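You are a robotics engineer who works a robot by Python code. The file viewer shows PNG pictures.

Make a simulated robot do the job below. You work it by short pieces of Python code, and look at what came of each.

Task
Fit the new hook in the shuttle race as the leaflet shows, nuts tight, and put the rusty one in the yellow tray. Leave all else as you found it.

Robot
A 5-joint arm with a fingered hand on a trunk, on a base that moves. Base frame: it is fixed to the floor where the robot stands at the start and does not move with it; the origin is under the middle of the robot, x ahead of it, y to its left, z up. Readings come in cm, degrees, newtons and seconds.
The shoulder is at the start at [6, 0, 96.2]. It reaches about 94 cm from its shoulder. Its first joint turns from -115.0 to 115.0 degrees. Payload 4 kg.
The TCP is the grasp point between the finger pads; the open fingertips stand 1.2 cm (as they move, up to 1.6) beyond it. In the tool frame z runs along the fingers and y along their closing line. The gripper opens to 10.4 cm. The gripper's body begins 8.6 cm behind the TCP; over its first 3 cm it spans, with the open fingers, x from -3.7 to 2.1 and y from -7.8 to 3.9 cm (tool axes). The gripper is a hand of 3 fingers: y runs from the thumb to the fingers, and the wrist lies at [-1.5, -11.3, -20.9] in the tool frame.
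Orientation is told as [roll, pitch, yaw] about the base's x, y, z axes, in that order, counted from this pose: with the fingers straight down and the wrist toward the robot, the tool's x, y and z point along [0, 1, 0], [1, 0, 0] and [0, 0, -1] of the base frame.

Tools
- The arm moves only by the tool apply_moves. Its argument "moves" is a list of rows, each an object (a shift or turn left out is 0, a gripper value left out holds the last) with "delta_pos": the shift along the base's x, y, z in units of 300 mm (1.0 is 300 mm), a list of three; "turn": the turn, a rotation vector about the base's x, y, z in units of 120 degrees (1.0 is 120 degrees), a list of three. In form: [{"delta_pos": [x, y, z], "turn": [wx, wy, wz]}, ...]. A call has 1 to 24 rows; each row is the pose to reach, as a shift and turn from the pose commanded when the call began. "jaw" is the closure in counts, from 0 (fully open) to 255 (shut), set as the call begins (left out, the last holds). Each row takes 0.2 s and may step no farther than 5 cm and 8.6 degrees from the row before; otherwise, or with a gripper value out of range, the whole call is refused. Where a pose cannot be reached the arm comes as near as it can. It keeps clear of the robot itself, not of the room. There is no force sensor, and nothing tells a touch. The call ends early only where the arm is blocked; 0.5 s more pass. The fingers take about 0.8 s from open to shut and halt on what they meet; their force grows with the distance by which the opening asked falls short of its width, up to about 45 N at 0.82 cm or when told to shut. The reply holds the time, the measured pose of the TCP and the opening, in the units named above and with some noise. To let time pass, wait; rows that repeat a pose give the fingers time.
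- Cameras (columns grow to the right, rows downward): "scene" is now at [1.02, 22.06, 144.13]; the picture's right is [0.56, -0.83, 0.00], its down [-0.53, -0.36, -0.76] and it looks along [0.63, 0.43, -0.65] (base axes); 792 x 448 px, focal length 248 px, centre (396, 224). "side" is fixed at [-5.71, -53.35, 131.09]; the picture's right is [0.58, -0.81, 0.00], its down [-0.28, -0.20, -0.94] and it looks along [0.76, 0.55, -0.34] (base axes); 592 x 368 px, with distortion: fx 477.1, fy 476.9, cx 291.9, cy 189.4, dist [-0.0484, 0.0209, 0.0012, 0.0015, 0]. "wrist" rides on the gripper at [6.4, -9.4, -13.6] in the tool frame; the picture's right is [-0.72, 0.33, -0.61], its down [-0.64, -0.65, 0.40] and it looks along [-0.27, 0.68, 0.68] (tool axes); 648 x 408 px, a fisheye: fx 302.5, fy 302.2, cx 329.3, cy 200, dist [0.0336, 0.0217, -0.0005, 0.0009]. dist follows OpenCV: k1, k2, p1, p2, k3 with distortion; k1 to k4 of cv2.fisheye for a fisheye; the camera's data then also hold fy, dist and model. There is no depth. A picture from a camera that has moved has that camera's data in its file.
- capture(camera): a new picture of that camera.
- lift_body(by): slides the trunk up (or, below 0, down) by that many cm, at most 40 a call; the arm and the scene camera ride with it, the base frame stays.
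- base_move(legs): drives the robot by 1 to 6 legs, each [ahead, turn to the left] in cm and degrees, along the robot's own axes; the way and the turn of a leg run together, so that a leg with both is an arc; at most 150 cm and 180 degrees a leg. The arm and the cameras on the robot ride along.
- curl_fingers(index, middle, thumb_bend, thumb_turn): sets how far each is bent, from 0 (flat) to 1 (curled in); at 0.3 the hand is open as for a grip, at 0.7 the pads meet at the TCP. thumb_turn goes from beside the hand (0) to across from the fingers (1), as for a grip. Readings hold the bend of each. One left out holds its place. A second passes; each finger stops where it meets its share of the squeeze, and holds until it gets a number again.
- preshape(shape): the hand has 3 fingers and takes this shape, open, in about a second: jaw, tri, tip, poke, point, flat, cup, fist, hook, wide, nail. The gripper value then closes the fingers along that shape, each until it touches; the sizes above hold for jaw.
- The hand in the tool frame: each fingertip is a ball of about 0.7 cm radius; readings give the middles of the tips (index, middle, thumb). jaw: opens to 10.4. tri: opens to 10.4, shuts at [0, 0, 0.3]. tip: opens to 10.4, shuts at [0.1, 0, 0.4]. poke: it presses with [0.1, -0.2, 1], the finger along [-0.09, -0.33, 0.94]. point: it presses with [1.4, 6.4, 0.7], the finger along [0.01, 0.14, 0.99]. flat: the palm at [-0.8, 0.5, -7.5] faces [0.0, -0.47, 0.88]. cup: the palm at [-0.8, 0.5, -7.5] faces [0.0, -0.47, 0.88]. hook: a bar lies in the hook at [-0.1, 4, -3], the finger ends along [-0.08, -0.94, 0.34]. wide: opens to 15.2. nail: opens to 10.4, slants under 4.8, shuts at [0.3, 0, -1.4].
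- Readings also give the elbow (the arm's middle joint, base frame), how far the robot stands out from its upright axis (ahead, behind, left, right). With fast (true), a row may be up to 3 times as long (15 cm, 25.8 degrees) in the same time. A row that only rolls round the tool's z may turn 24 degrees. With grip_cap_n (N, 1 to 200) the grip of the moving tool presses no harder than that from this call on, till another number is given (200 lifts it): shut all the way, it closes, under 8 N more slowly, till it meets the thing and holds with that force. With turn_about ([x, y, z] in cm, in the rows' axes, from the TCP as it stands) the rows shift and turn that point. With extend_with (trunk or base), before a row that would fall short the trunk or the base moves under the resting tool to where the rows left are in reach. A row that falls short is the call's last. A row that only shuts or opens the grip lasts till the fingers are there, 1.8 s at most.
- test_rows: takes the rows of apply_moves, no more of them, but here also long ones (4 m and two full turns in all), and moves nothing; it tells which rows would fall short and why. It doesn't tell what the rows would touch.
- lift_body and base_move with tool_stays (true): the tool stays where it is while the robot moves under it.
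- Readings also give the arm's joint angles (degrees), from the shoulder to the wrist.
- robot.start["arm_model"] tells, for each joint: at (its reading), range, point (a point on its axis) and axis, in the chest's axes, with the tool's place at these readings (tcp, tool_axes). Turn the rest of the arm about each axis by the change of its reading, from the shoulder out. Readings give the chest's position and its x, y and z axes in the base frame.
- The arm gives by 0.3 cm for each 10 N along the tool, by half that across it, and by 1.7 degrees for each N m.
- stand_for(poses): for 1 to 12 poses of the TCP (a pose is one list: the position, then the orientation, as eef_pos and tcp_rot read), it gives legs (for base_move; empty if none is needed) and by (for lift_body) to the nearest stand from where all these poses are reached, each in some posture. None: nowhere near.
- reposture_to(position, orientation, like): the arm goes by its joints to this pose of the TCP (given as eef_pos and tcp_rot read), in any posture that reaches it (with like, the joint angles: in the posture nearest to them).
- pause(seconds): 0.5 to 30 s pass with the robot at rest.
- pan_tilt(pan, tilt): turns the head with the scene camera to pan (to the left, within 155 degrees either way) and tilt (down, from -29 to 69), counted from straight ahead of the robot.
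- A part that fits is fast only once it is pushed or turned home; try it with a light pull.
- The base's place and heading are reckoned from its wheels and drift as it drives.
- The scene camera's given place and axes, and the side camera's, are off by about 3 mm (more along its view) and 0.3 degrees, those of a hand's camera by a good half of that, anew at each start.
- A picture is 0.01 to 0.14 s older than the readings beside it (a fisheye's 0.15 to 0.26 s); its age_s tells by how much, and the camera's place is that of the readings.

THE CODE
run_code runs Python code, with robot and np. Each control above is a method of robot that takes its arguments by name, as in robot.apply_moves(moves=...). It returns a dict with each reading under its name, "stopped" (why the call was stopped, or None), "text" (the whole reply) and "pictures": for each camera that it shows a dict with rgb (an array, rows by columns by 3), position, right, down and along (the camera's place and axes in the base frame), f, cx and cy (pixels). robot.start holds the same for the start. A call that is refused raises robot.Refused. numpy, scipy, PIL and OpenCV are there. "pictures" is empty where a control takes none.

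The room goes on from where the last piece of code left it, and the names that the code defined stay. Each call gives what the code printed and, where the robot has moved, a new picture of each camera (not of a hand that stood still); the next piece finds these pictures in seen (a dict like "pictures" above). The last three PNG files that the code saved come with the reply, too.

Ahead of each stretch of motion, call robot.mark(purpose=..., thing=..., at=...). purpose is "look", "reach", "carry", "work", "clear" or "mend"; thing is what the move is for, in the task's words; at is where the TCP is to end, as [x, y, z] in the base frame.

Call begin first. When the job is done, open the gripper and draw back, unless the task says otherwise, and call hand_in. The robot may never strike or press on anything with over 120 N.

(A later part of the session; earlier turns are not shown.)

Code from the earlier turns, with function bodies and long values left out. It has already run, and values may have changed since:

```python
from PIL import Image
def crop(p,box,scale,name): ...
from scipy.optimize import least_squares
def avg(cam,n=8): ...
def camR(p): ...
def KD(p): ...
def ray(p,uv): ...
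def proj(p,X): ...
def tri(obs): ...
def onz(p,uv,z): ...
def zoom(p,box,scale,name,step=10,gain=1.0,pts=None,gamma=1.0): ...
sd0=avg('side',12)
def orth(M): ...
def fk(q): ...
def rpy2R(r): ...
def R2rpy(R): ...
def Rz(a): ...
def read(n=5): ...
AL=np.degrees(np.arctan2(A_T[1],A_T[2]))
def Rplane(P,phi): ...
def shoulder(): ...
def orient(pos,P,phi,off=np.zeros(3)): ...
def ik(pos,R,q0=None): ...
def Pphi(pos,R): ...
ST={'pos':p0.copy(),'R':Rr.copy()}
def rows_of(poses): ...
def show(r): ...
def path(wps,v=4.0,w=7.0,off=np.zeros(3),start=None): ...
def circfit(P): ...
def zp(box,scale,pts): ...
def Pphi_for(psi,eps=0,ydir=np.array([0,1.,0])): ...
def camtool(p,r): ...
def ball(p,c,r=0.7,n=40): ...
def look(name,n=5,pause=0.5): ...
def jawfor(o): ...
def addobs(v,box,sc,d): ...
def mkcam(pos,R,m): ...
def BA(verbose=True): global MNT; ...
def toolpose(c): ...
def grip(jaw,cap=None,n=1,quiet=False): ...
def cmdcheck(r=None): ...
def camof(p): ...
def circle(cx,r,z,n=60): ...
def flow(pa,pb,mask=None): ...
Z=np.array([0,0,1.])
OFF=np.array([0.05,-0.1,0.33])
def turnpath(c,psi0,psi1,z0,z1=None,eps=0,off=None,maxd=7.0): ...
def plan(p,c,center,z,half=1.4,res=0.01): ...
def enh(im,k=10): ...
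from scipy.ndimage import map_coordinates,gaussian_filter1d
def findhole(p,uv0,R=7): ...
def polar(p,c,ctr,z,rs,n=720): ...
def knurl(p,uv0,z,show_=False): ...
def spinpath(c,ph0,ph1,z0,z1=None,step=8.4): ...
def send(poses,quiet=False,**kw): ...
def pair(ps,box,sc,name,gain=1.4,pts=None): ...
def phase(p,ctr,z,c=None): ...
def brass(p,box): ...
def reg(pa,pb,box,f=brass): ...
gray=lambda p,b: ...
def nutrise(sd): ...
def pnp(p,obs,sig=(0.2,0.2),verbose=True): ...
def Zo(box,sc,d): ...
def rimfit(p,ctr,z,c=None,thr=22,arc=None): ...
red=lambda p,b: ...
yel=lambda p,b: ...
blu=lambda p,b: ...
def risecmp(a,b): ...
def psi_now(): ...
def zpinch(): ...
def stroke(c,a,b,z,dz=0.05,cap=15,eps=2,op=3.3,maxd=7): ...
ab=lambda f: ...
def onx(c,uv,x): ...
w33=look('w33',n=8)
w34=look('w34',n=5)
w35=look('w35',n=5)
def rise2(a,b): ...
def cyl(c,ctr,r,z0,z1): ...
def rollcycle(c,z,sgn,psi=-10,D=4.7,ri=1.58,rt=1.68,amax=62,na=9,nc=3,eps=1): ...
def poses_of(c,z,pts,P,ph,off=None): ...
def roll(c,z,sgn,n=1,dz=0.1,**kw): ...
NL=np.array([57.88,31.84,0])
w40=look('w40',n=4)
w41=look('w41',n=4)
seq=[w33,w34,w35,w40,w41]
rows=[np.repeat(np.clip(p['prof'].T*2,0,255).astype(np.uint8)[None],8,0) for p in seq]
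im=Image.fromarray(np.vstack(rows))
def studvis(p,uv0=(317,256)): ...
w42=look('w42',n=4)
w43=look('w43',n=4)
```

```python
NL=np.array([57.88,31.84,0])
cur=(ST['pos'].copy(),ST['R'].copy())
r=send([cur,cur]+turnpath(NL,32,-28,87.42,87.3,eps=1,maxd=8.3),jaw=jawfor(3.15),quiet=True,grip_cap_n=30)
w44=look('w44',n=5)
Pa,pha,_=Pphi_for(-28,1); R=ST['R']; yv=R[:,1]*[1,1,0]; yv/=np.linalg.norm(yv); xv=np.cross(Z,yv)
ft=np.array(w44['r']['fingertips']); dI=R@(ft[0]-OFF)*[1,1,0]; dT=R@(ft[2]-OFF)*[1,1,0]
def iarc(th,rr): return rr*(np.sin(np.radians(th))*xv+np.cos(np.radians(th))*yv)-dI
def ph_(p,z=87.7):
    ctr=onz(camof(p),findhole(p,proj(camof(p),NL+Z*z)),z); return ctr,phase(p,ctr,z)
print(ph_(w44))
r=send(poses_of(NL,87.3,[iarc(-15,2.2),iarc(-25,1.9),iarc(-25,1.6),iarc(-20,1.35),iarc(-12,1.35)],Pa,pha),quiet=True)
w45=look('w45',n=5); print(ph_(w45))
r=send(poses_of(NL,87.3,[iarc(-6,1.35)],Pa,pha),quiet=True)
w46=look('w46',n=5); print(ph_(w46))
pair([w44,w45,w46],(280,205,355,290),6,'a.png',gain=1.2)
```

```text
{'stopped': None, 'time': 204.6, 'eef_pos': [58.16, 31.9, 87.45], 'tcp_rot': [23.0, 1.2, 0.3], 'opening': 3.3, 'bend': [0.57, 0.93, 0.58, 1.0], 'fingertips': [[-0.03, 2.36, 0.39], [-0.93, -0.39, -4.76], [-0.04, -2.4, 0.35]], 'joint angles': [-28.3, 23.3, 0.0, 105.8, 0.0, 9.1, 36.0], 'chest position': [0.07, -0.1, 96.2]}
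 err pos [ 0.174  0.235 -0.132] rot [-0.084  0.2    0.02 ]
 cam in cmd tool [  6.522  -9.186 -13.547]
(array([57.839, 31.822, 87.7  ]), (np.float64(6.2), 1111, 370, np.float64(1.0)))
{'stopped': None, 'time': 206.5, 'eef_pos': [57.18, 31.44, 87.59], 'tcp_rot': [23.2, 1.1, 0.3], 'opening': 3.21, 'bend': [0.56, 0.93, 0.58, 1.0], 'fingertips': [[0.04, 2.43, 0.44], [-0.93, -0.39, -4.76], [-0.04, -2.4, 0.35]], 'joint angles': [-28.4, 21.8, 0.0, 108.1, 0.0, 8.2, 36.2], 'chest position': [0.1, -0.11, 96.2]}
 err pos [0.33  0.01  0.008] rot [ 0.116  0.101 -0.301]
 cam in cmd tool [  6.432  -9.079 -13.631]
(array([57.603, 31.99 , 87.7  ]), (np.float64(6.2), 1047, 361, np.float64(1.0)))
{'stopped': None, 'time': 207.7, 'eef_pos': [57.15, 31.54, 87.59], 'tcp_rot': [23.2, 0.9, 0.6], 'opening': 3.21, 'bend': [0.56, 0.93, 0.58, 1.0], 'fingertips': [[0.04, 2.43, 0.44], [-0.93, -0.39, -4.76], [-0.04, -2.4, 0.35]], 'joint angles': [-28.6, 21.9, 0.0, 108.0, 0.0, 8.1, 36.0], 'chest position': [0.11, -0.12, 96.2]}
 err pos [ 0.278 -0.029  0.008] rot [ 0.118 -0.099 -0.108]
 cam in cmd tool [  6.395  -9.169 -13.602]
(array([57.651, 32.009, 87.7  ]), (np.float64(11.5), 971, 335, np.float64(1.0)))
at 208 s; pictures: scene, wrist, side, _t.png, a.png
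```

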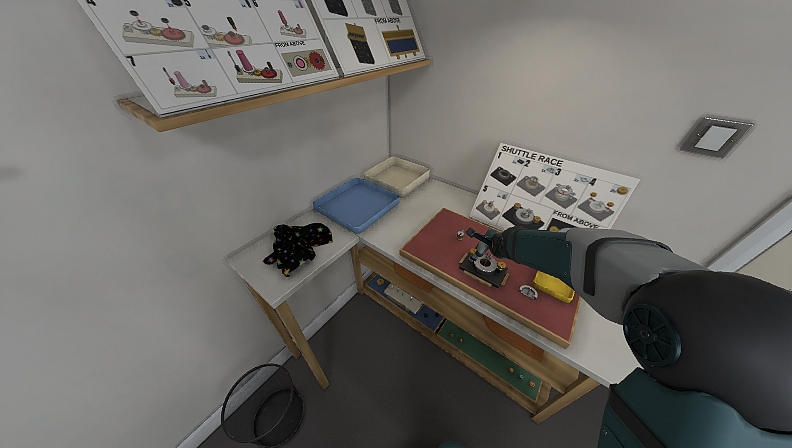

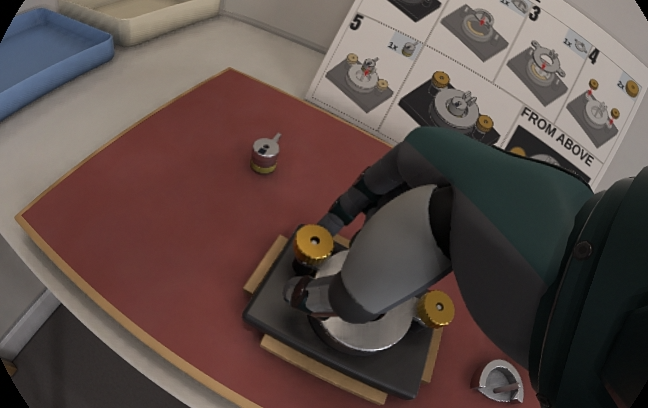

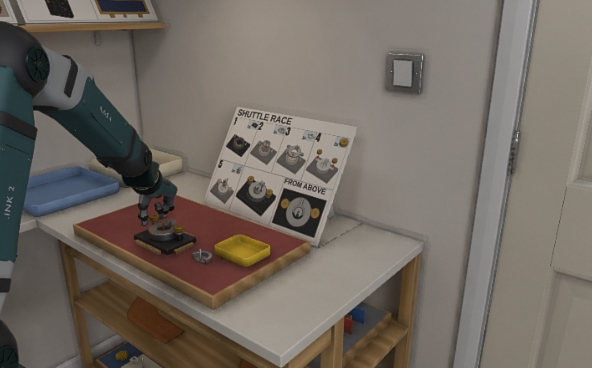

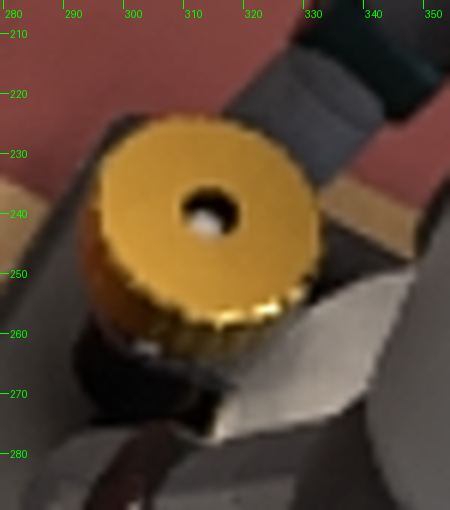

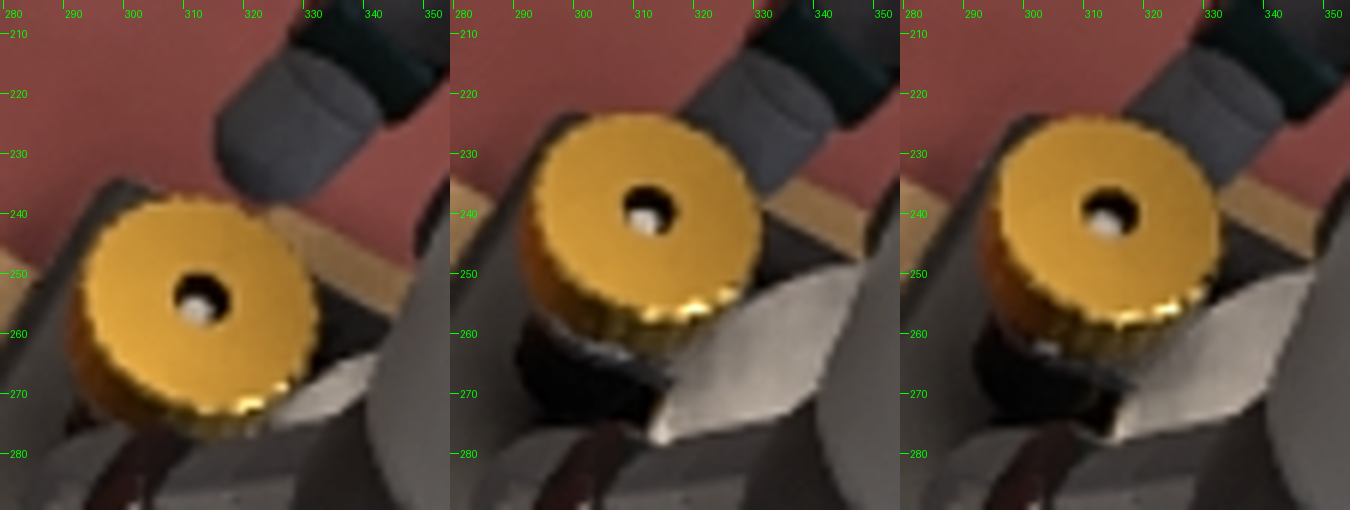

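```python
KW=dict(psi=-28,D=4.8,ri=1.35,rt=1.45)
def rollcycle(c,z,sgn,psi=-28,D=4.8,ri=1.35,rt=1.45,amax=60,na=9,nc=3,eps=1):
    P,ph,_=Pphi_for(psi,eps); R=orient(c+Z*z,P,ph,OFF)[0]; y=R[:,1]*[1,1,0]; y/=np.linalg.norm(y); x=np.cross(Z,y)
    th=np.radians(np.linspace(-amax,amax,na+1))*sgn; bump=0.72*np.linspace(-1,1,na+1)**8
    A=[(ri+b)*(np.sin(t)*x+np.cos(t)*y)-D/2*y for t,b in zip(th,bump)]
    B=[-(rt+b)*(np.sin(t)*x+np.cos(t)*y)+D/2*y for t,b in zip(th,bump)]
    pts=A+[A[-1]+(B[0]-A[-1])*k/nc for k in range(1,nc)]+B+[B[-1]+(A[0]-B[-1])*k/nc for k in range(1,nc)]
    return pts,P,ph
pts,P_,ph__=rollcycle(NL,87.3,1,**KW); mid=(pts[-1]+pts[-2])/2
seq_=pts[5:]+pts*2; seq_=seq_[:-1]+[mid,mid*0.5,mid*0]
r=send(poses_of(NL,(87.3,87.38),seq_,P_,ph__),quiet=True)
w47=look('w47',n=5); print(ph_(w47))
pair([w44,w47],(275,222,345,290),9,'a.png',gain=1.2)
sd=avg('side',10); nutrise(sd); zoom(sd,(135,195,195,255),14,'b.png',gain=1.6)
```

```text
{'stopped': None, 'time': 223.4, 'eef_pos': [58.06, 31.78, 87.55], 'tcp_rot': [23.1, 1.0, 0.4], 'opening': 3.24, 'bend': [0.58, 0.93, 0.58, 1.0], 'fingertips': [[0.04, 2.27, 0.31], [-0.93, -0.39, -4.76], [-0.04, -2.4, 0.35]], 'joint angles': [-28.3, 23.3, 0.0, 105.8, 0.0, 9.0, 36.1], 'chest position': [0.07, -0.1, 96.2]}
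 err pos [ 0.074  0.115 -0.112] rot [0.017 0.    0.118]
 cam in cmd tool [  6.591  -9.334 -13.45 ]
(array([58.153, 31.662, 87.7  ]), (np.float64(5.5), 865, 289, np.float64(1.0)))
L [ 0.371 -1.155] R [ 0.511 -0.023] race [0.358 0.254] tray [-0.056 -0.063]
at 223 s; pictures: scene, wrist, side, _t.png, a.png, b.png
```

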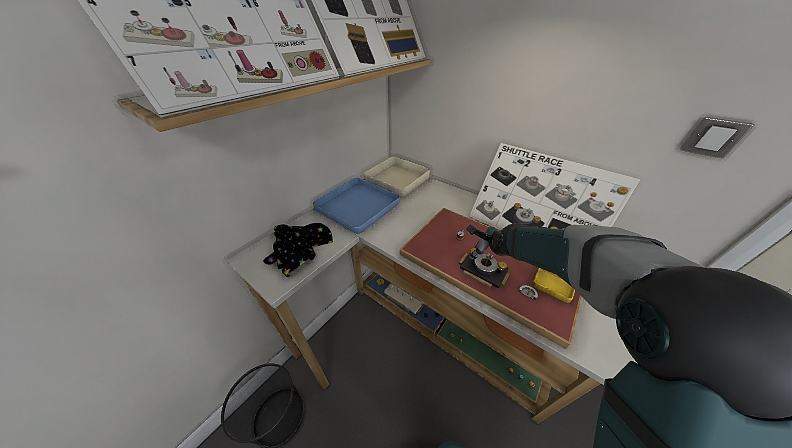

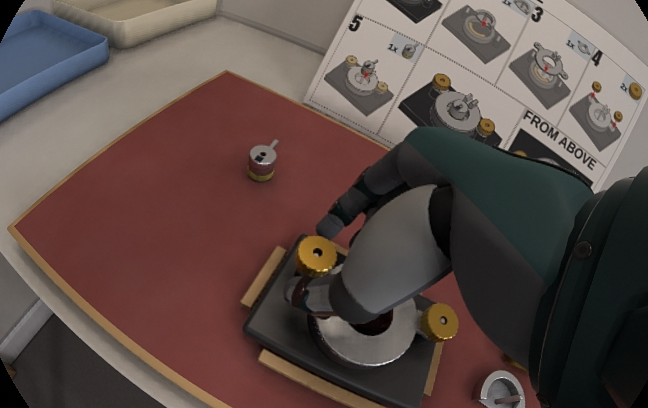

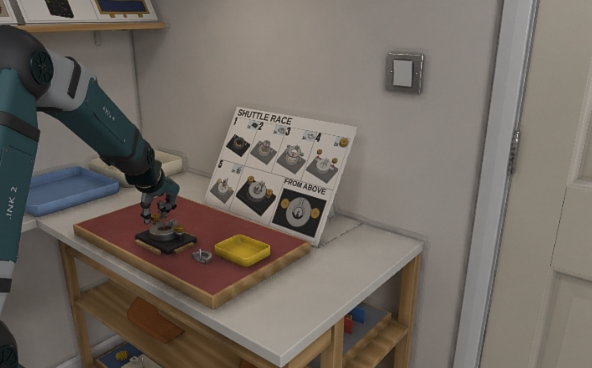

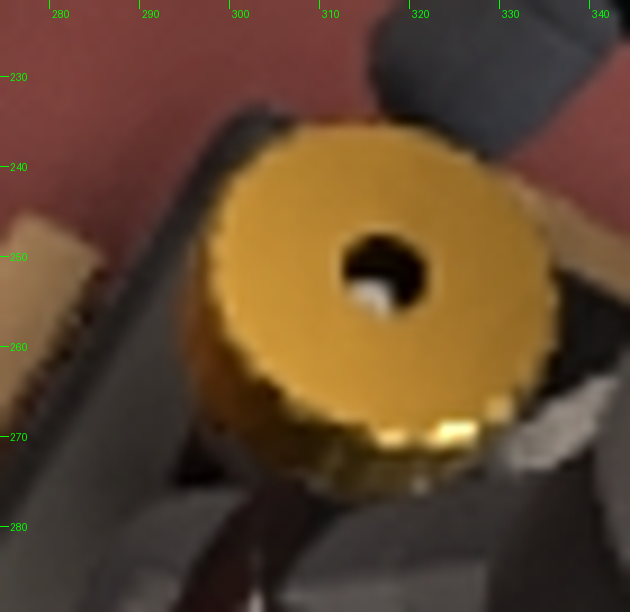

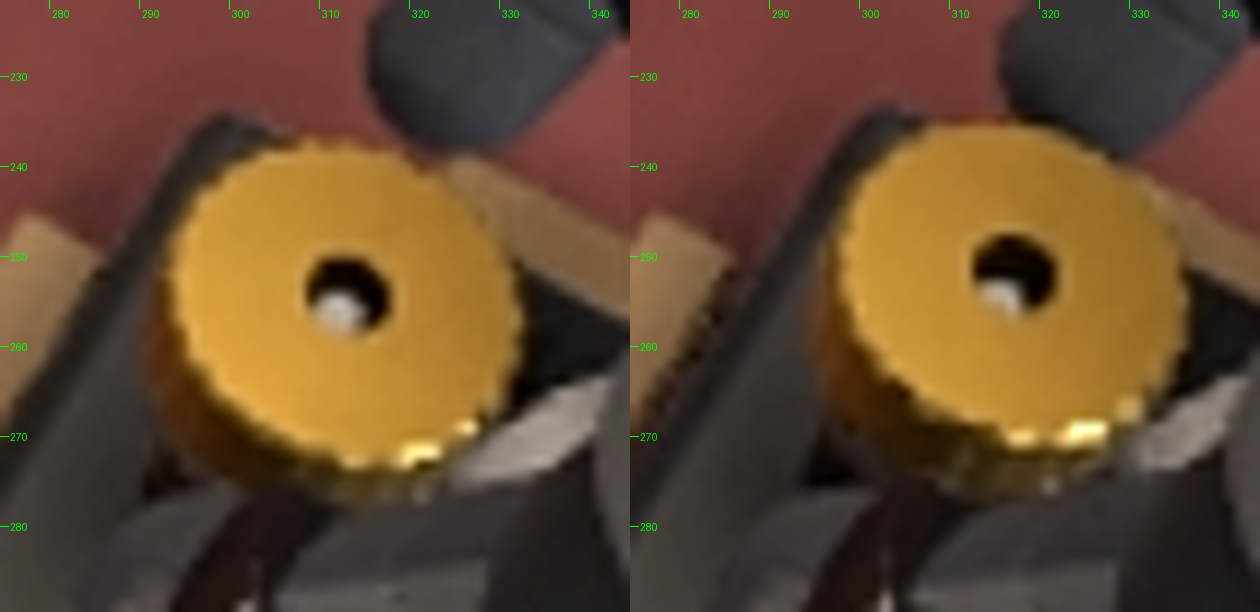

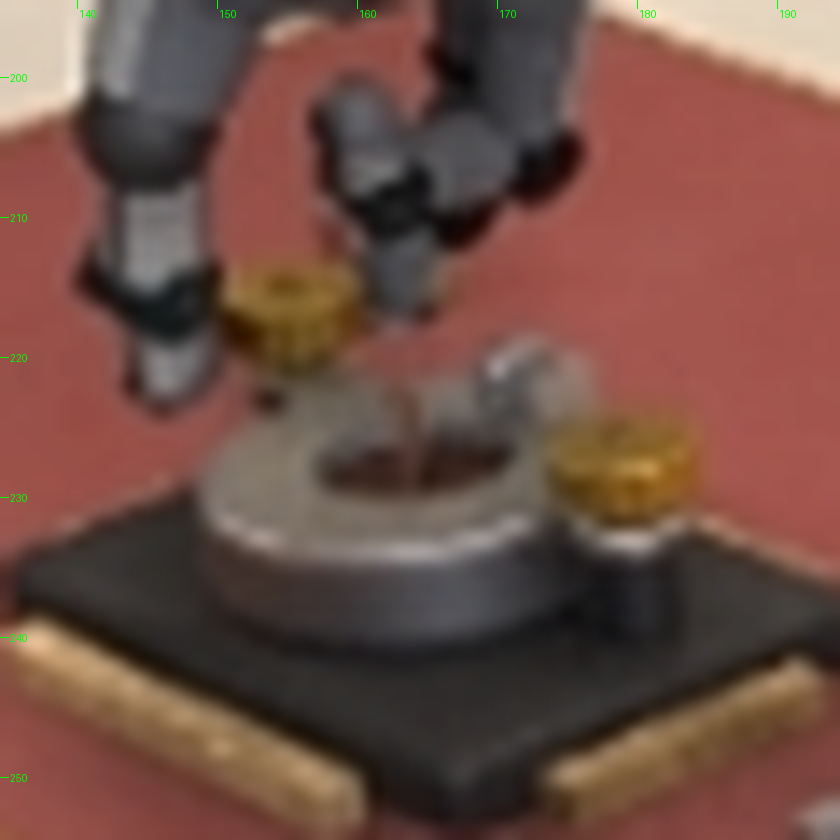

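```python
def roll(c,z0,z1,sgn,n=1,**kw):
    pts,P,ph=rollcycle(c,z0,sgn,**kw); mid=(pts[-1]+pts[-2])/2
    seq=[mid*0.5,mid*0.5+pts[-1]*0.5]+pts*n; seq=seq[:-1]+[mid*0.7,mid*0]
    return send(poses_of(c,(z0,z1),seq,P,ph),quiet=True)
def Lrise():
    sd=avg('side',10); r_=reg(sd0,sd,(171,222,186,234)); 
    sh=sd.copy(); A=brass(sd0,(148,212,158,224)); best=None; V,U=np.mgrid[:12,:10]; B=brass(sd,(140,200,170,232))
    for dv in (0,-1,-2,-3):
        q=least_squares(lambda x:(x[2]*map_coordinates(B,[V+12+x[1],U+8+x[0]],order=3)+x[3]-A).ravel(),[r_[0],dv,1,0],loss='soft_l1',f_scale=0.05)
        if best is None or q.cost<best.cost: best=q
    print('L',best.x[:2],'R',r_,'rise cm',round(-(best.x[1]-r_[1])/3.98,3)); return sd
NL=np.array([57.93,31.82,0])
r=roll(NL,87.38,87.42,1,n=2,**KW)
w48=look('w48',n=5); print(ph_(w48,87.9))
pair([w47,w48],(275,222,345,290),9,'a.png',gain=1.2)
sd=Lrise(); zoom(sd,(135,195,195,255),14,'b.png',gain=1.6)
```

```text
{'stopped': None, 'time': 235.6, 'eef_pos': [58.05, 31.71, 87.63], 'tcp_rot': [23.2, 1.2, 0.2], 'opening': 2.99, 'bend': [0.57, 0.93, 0.58, 1.0], 'fingertips': [[0.04, 2.27, 0.31], [-0.93, -0.39, -4.76], [-0.02, -2.42, 0.27]], 'joint angles': [-28.3, 23.2, 0.0, 105.6, 0.0, 9.4, 36.2], 'chest position': [0.08, -0.09, 96.2]}
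 err pos [ 0.014  0.065 -0.072] rot [ 0.116  0.2   -0.046]
 cam in cmd tool [  6.702  -9.208 -13.601]
(array([58.022, 31.819, 87.9  ]), (np.float64(11.2), 940, 238, np.float64(1.0)))
L [ 0.135 -1.486] R [ 0.139 -0.12 ] rise cm 0.343
at 236 s; pictures: scene, wrist, side, _t.png, a.png, b.png
```

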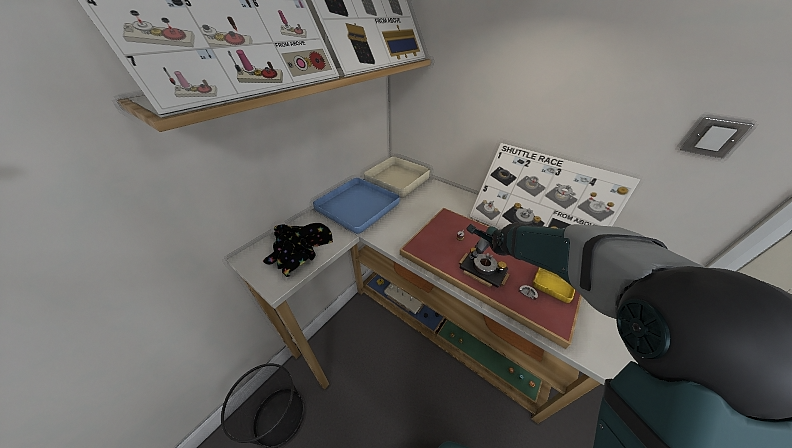

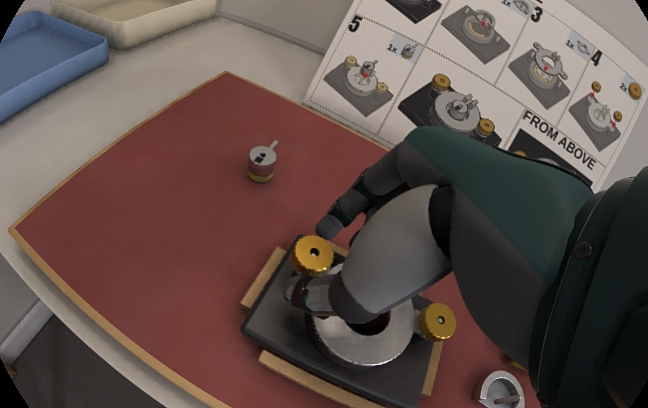

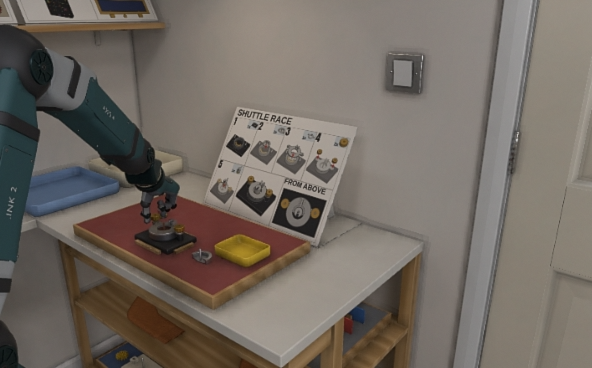

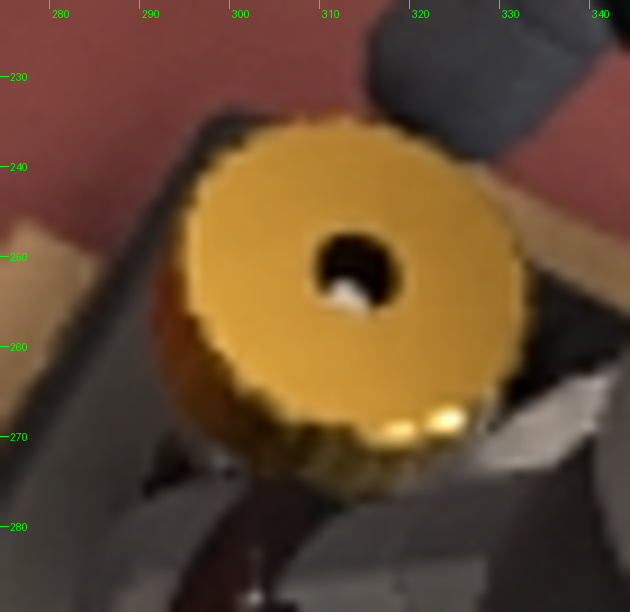

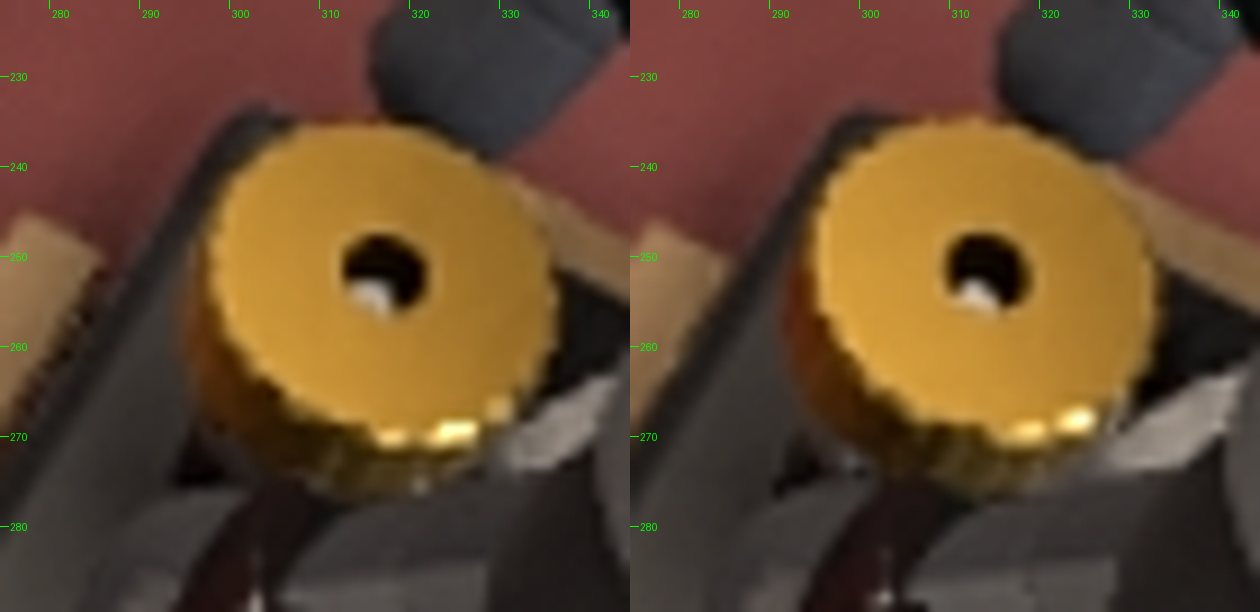

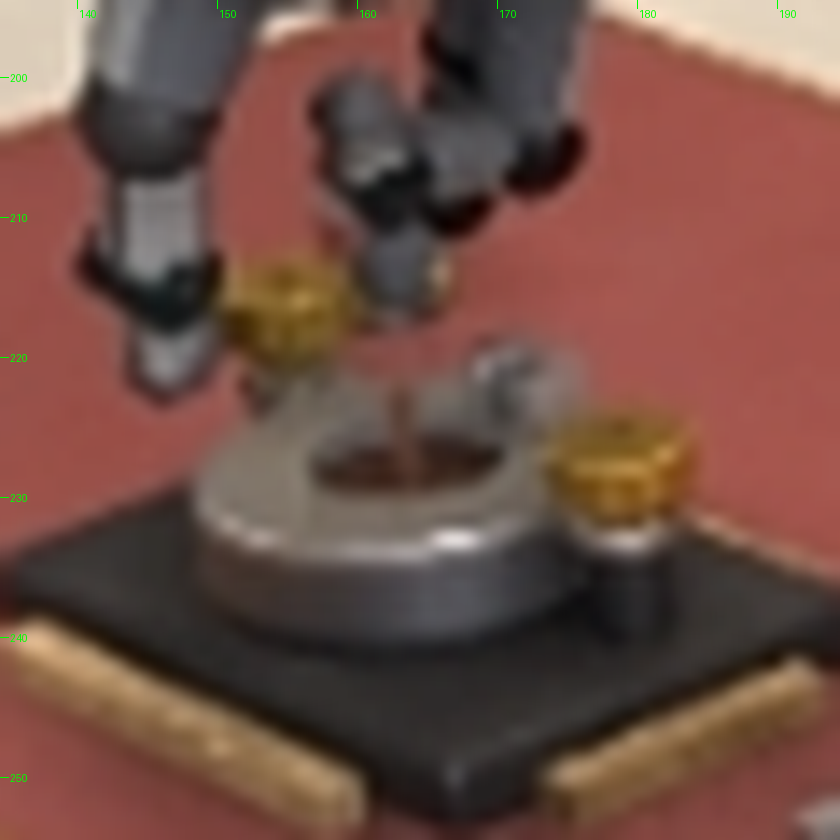

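```python
NL=np.array([57.99,31.83,0])
r=send(turnpath(NL,-28,0,87.42,87.5,eps=0,maxd=8.3),quiet=True)
r=grip(255,8,quiet=True)
w49=look('w49',n=3)
r=send(path([(NL+Z*87.9,AL,0,0.2)],off=OFF),quiet=True)
w50=look('w50',n=3)
pair([w49,w50],(265,222,345,295),8,'a.png',gain=1.7)
```

```text
{'stopped': None, 'time': 238.8, 'eef_pos': [58.23, 32.02, 87.74], 'tcp_rot': [0.1, 0.2, 29.9], 'opening': 1.78, 'bend': [0.62, 0.99, 0.61, 1.0], 'fingertips': [[0.0, 1.46, 0.37], [-0.89, -0.38, -5.68], [0.0, -1.85, 0.18]], 'joint angles': [-30.0, 26.0, 0.0, 97.3, 0.0, 19.8, 0.1], 'chest position': [0.08, -0.1, 96.2]}
 err pos [ 0.128  0.183 -0.09 ] rot [-0.013  0.223 -0.144]
 cam in cmd tool [  6.509  -8.991 -13.55 ]
{'stopped': None, 'time': 240.2, 'eef_pos': [58.32, 32.03, 88.24], 'tcp_rot': [0.1, 0.2, 29.9], 'opening': 1.7, 'bend': [0.63, 1.0, 0.62, 1.0], 'fingertips': [[0.05, 1.56, 0.36], [-0.83, -0.13, -5.87], [0.16, -1.79, 0.38]], 'joint angles': [-30.0, 25.7, 0.0, 97.0, 0.0, 20.4, 0.1], 'chest position': [0.08, -0.1, 96.2]}
 err pos [0.218 0.193 0.01 ] rot [-0.013  0.223 -0.144]
 cam in cmd tool [  6.385  -9.155 -13.39 ]
at 240 s; pictures: scene, wrist, side, _t.png, a.png
```

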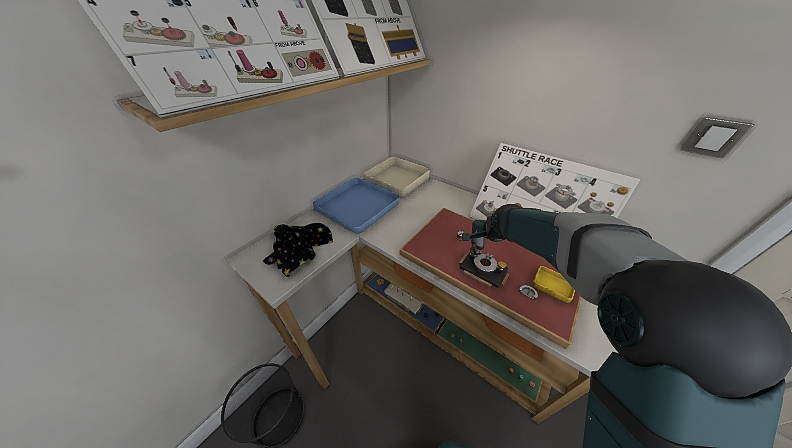

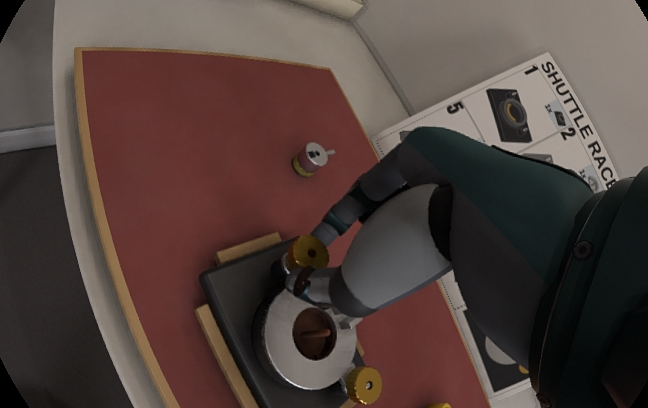

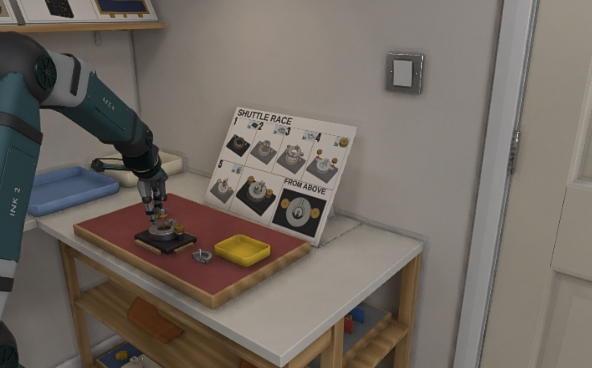

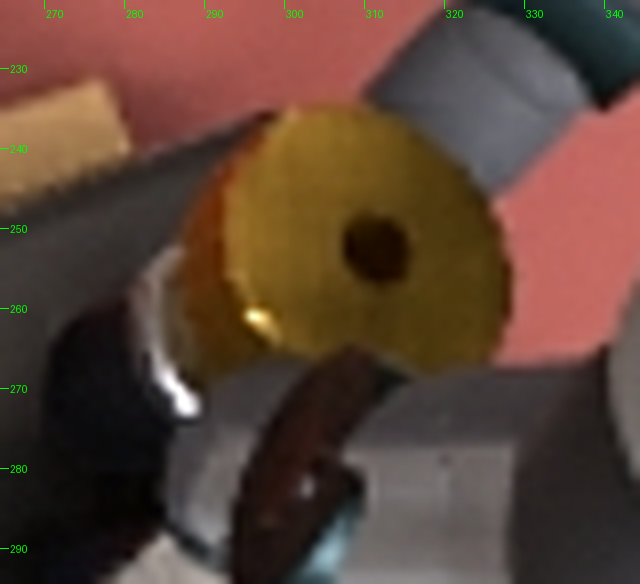

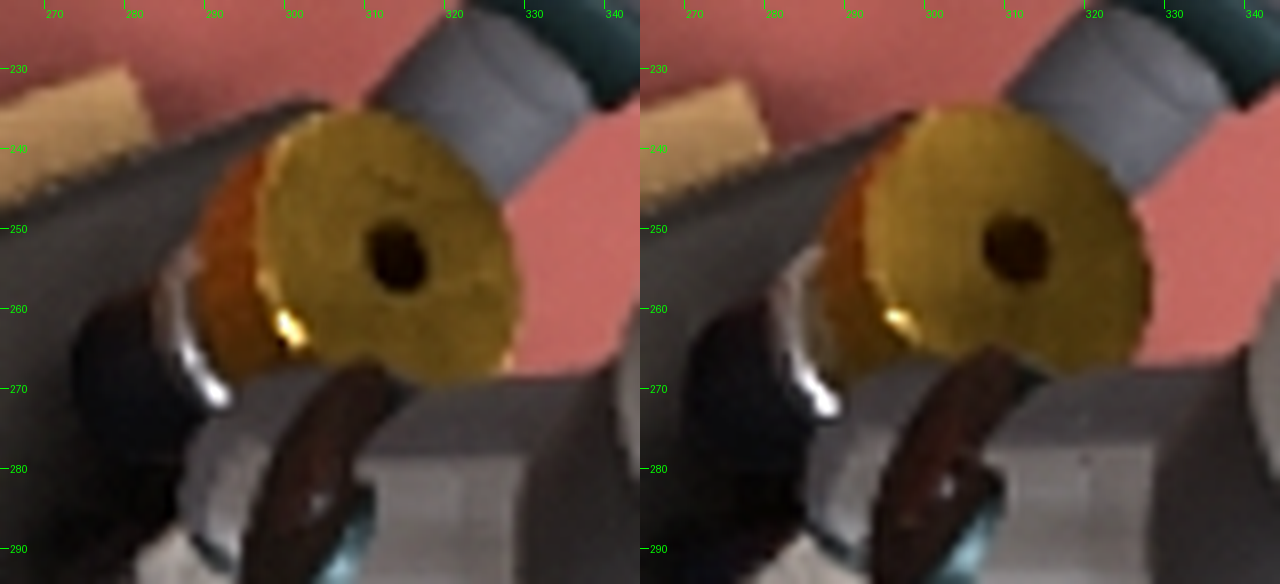

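```python
robot.mark(purpose='carry',thing='left nut',at=[68,31.5,84.3])
xv=ST['R'][:,0]*[1,1,0]
r=send(path([(NL-0.1*xv+Z*88.1,AL,0,0.2),(NL-0.1*xv+Z*88.7,AL,0,0.3),(NL+Z*89.8,AL,0,0.6)],off=OFF),quiet=True)
w51=look('w51',n=5)
zoom(w51,(225,205,355,325),8,'a.png',gain=1.7)
sd=avg('side',8); zoom(sd,(135,185,195,245),14,'b.png',gain=1.6)
```

```text
{'stopped': None, 'time': 242.4, 'eef_pos': [58.15, 31.86, 90.13], 'tcp_rot': [0.1, 0.2, 29.9], 'opening': 2.02, 'bend': [0.64, 1.0, 0.61, 1.0], 'fingertips': [[0.16, 1.55, 0.41], [-0.83, -0.13, -5.87], [-0.02, -1.81, 0.33]], 'joint angles': [-30.0, 24.2, 0.0, 95.8, 0.0, 23.0, 0.1], 'chest position': [0.07, -0.09, 96.2]}
 err pos [0.048 0.023 0.   ] rot [-0.013  0.223 -0.144]
 cam in cmd tool [  6.352  -9.278 -13.67 ]
at 242 s; pictures: scene, wrist, side, a.png, b.png
```

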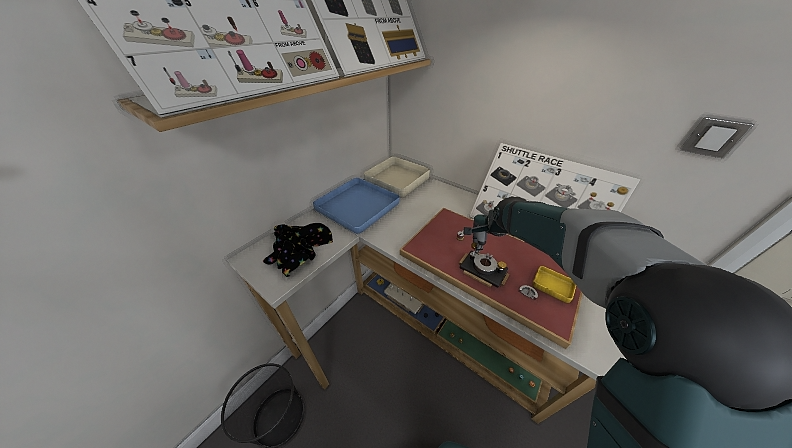

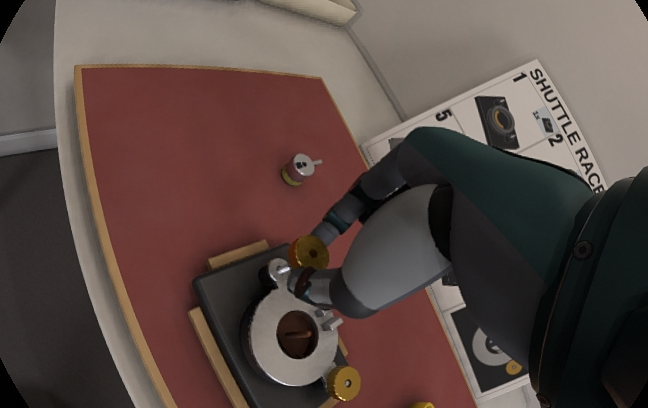

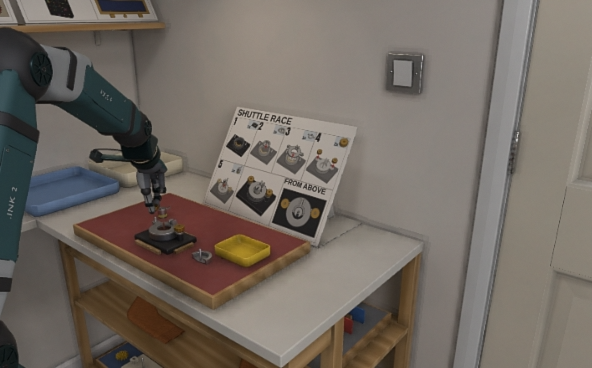

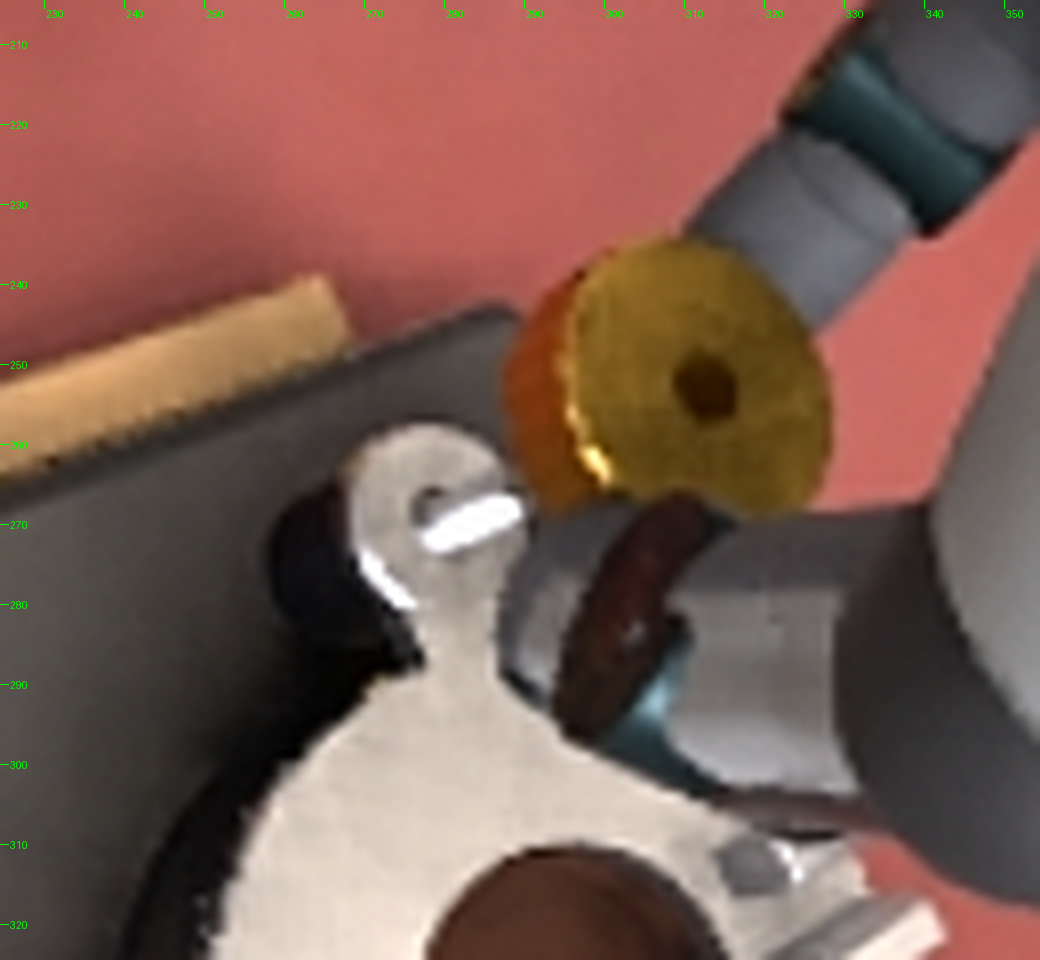

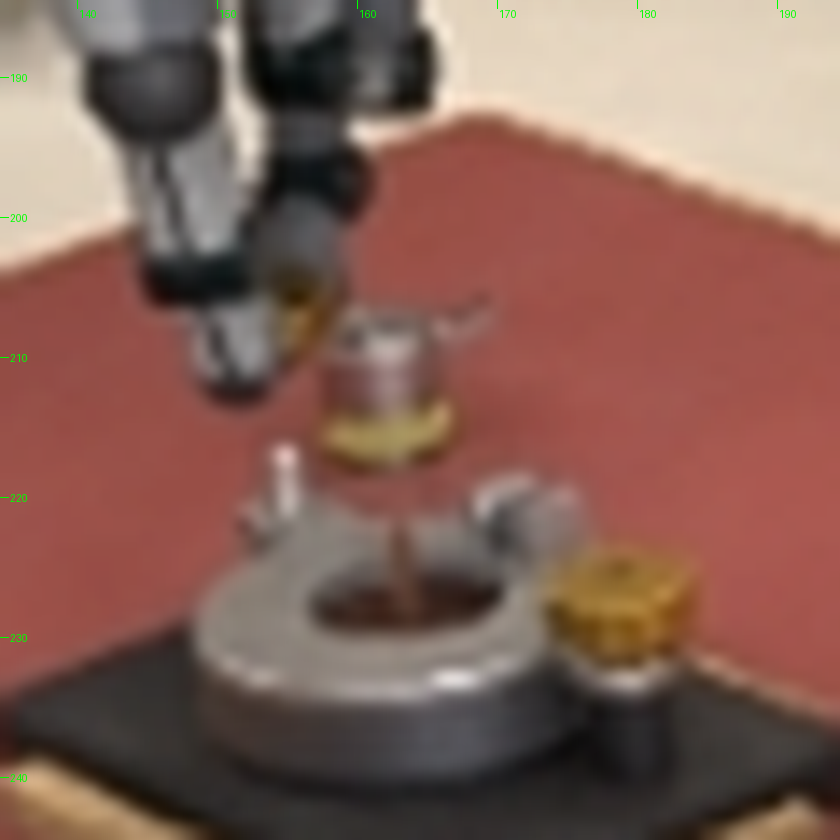

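```python
PL=np.array([68.0,32.0,0])
r=send(path([(np.array([62,32,90]),AL,0,2.5),(np.array([66.5,32,88.8]),AL,0,2.5),(PL+Z*86.5,AL,0,1.5),(PL+Z*84.6,AL,0,0.8),(PL+Z*83.95,AL,0,0.25)],off=OFF),quiet=True)
w52=look('w52',n=5)
zoom(w52,(255,205,355,305),8,'a.png',gain=1.7)
sd=avg('side',8); zoom(sd,(160,190,220,250),14,'b.png',gain=1.6)
```

```text
{'stopped': None, 'time': 245.8, 'eef_pos': [68.41, 32.12, 84.18], 'tcp_rot': [0.0, 0.0, 25.9], 'opening': 1.89, 'bend': [0.64, 1.0, 0.63, 1.0], 'fingertips': [[0.16, 1.55, 0.41], [-0.83, -0.13, -5.87], [0.11, -1.79, 0.26]], 'joint angles': [-26.0, 42.6, 0.0, 75.6, 0.0, 24.9, 0.1], 'chest position': [0.08, -0.09, 96.2]}
 err pos [ 0.298  0.121 -0.1  ] rot [ 0.     0.    -0.158]
 cam in cmd tool [  6.379  -9.127 -13.47 ]
at 246 s; pictures: scene, wrist, side, a.png, b.png
```

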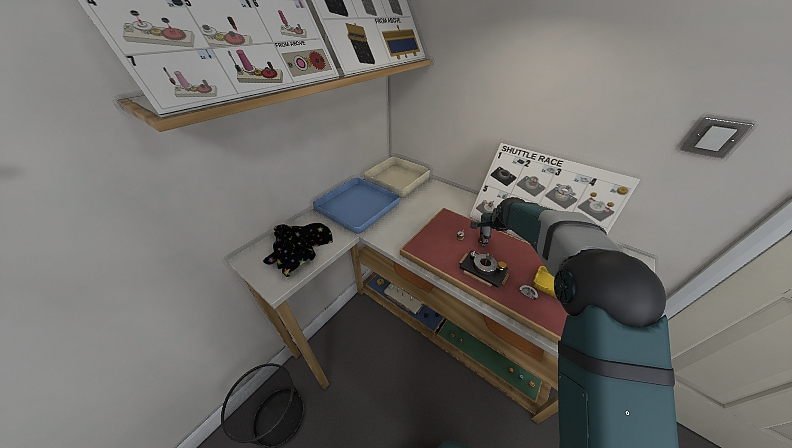

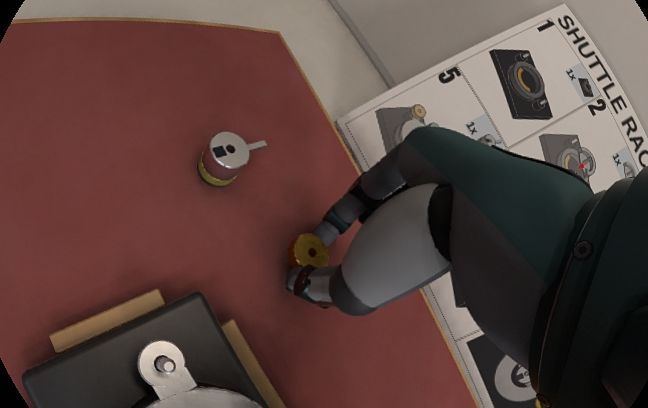

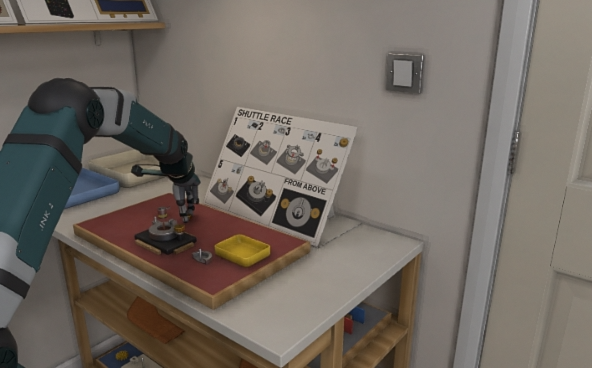

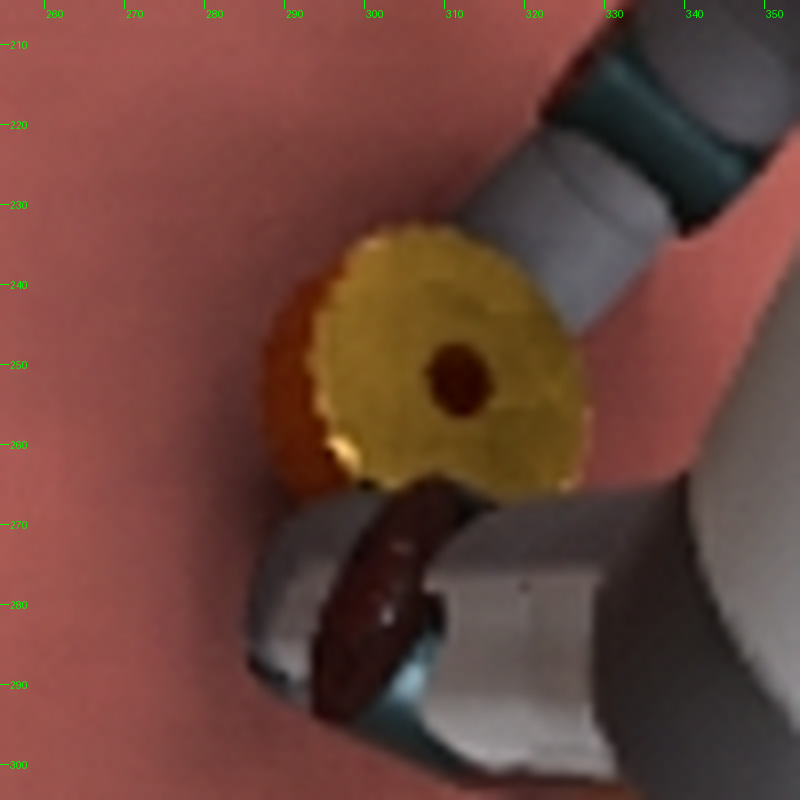

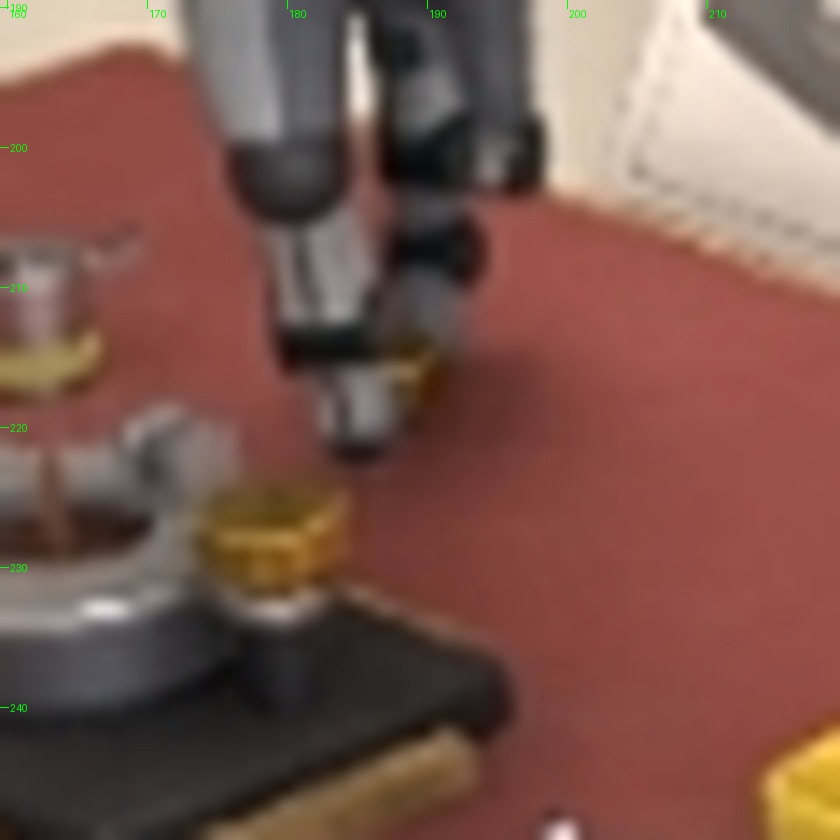

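```python
r=send(path([(PL+Z*83.8,AL,0,0.25)],off=OFF))
robot.mark(purpose='clear',thing='left nut',at=[68,32,87])
r=grip(jawfor(3.4),quiet=True)
r=send(path([(PL+Z*85,AL,0,0.6),(PL+Z*86.5,AL,0,1.5)],off=OFF),quiet=True)
w53=look('w53',n=5)
zoom(w53,(230,205,355,315),8,'a.png',gain=1.7)
sd=avg('side',8); zoom(sd,(160,190,220,250),14,'b.png',gain=1.6)
zoom(w52,(120,280,250,408),8,'c.png',gain=1.4)
```

```text
{'stopped': None, 'time': 246.3, 'eef_pos': [68.33, 32.16, 84.12], 'tcp_rot': [0.0, 0.1, 25.9], 'opening': 1.89, 'bend': [0.64, 1.0, 0.63, 1.0], 'fingertips': [[0.16, 1.55, 0.41], [-0.83, -0.13, -5.87], [0.11, -1.79, 0.26]], 'joint angles': [-26.0, 42.7, 0.0, 75.6, 0.0, 24.8, 0.1], 'chest position': [0.08, -0.09, 96.2]}
 err pos [ 0.218  0.161 -0.01 ] rot [-0.044  0.09  -0.158]
{'stopped': None, 'time': 249.0, 'eef_pos': [68.11, 32.18, 86.75], 'tcp_rot': [0.0, 0.0, 25.9], 'opening': 3.38, 'bend': [0.56, 0.93, 0.57, 1.0], 'fingertips': [[0.04, 2.38, 0.34], [-0.91, -0.36, -4.77], [-0.03, -2.51, 0.22]], 'joint angles': [-26.0, 40.8, 0.0, 74.4, 0.0, 27.9, 0.1], 'chest position': [0.08, -0.09, 96.2]}
 err pos [-0.002  0.181 -0.08 ] rot [ 0.     0.    -0.158]
 cam in cmd tool [  6.334  -9.172 -13.54 ]
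at 249 s; pictures: scene, wrist, side, a.png, b.png, c.png
```

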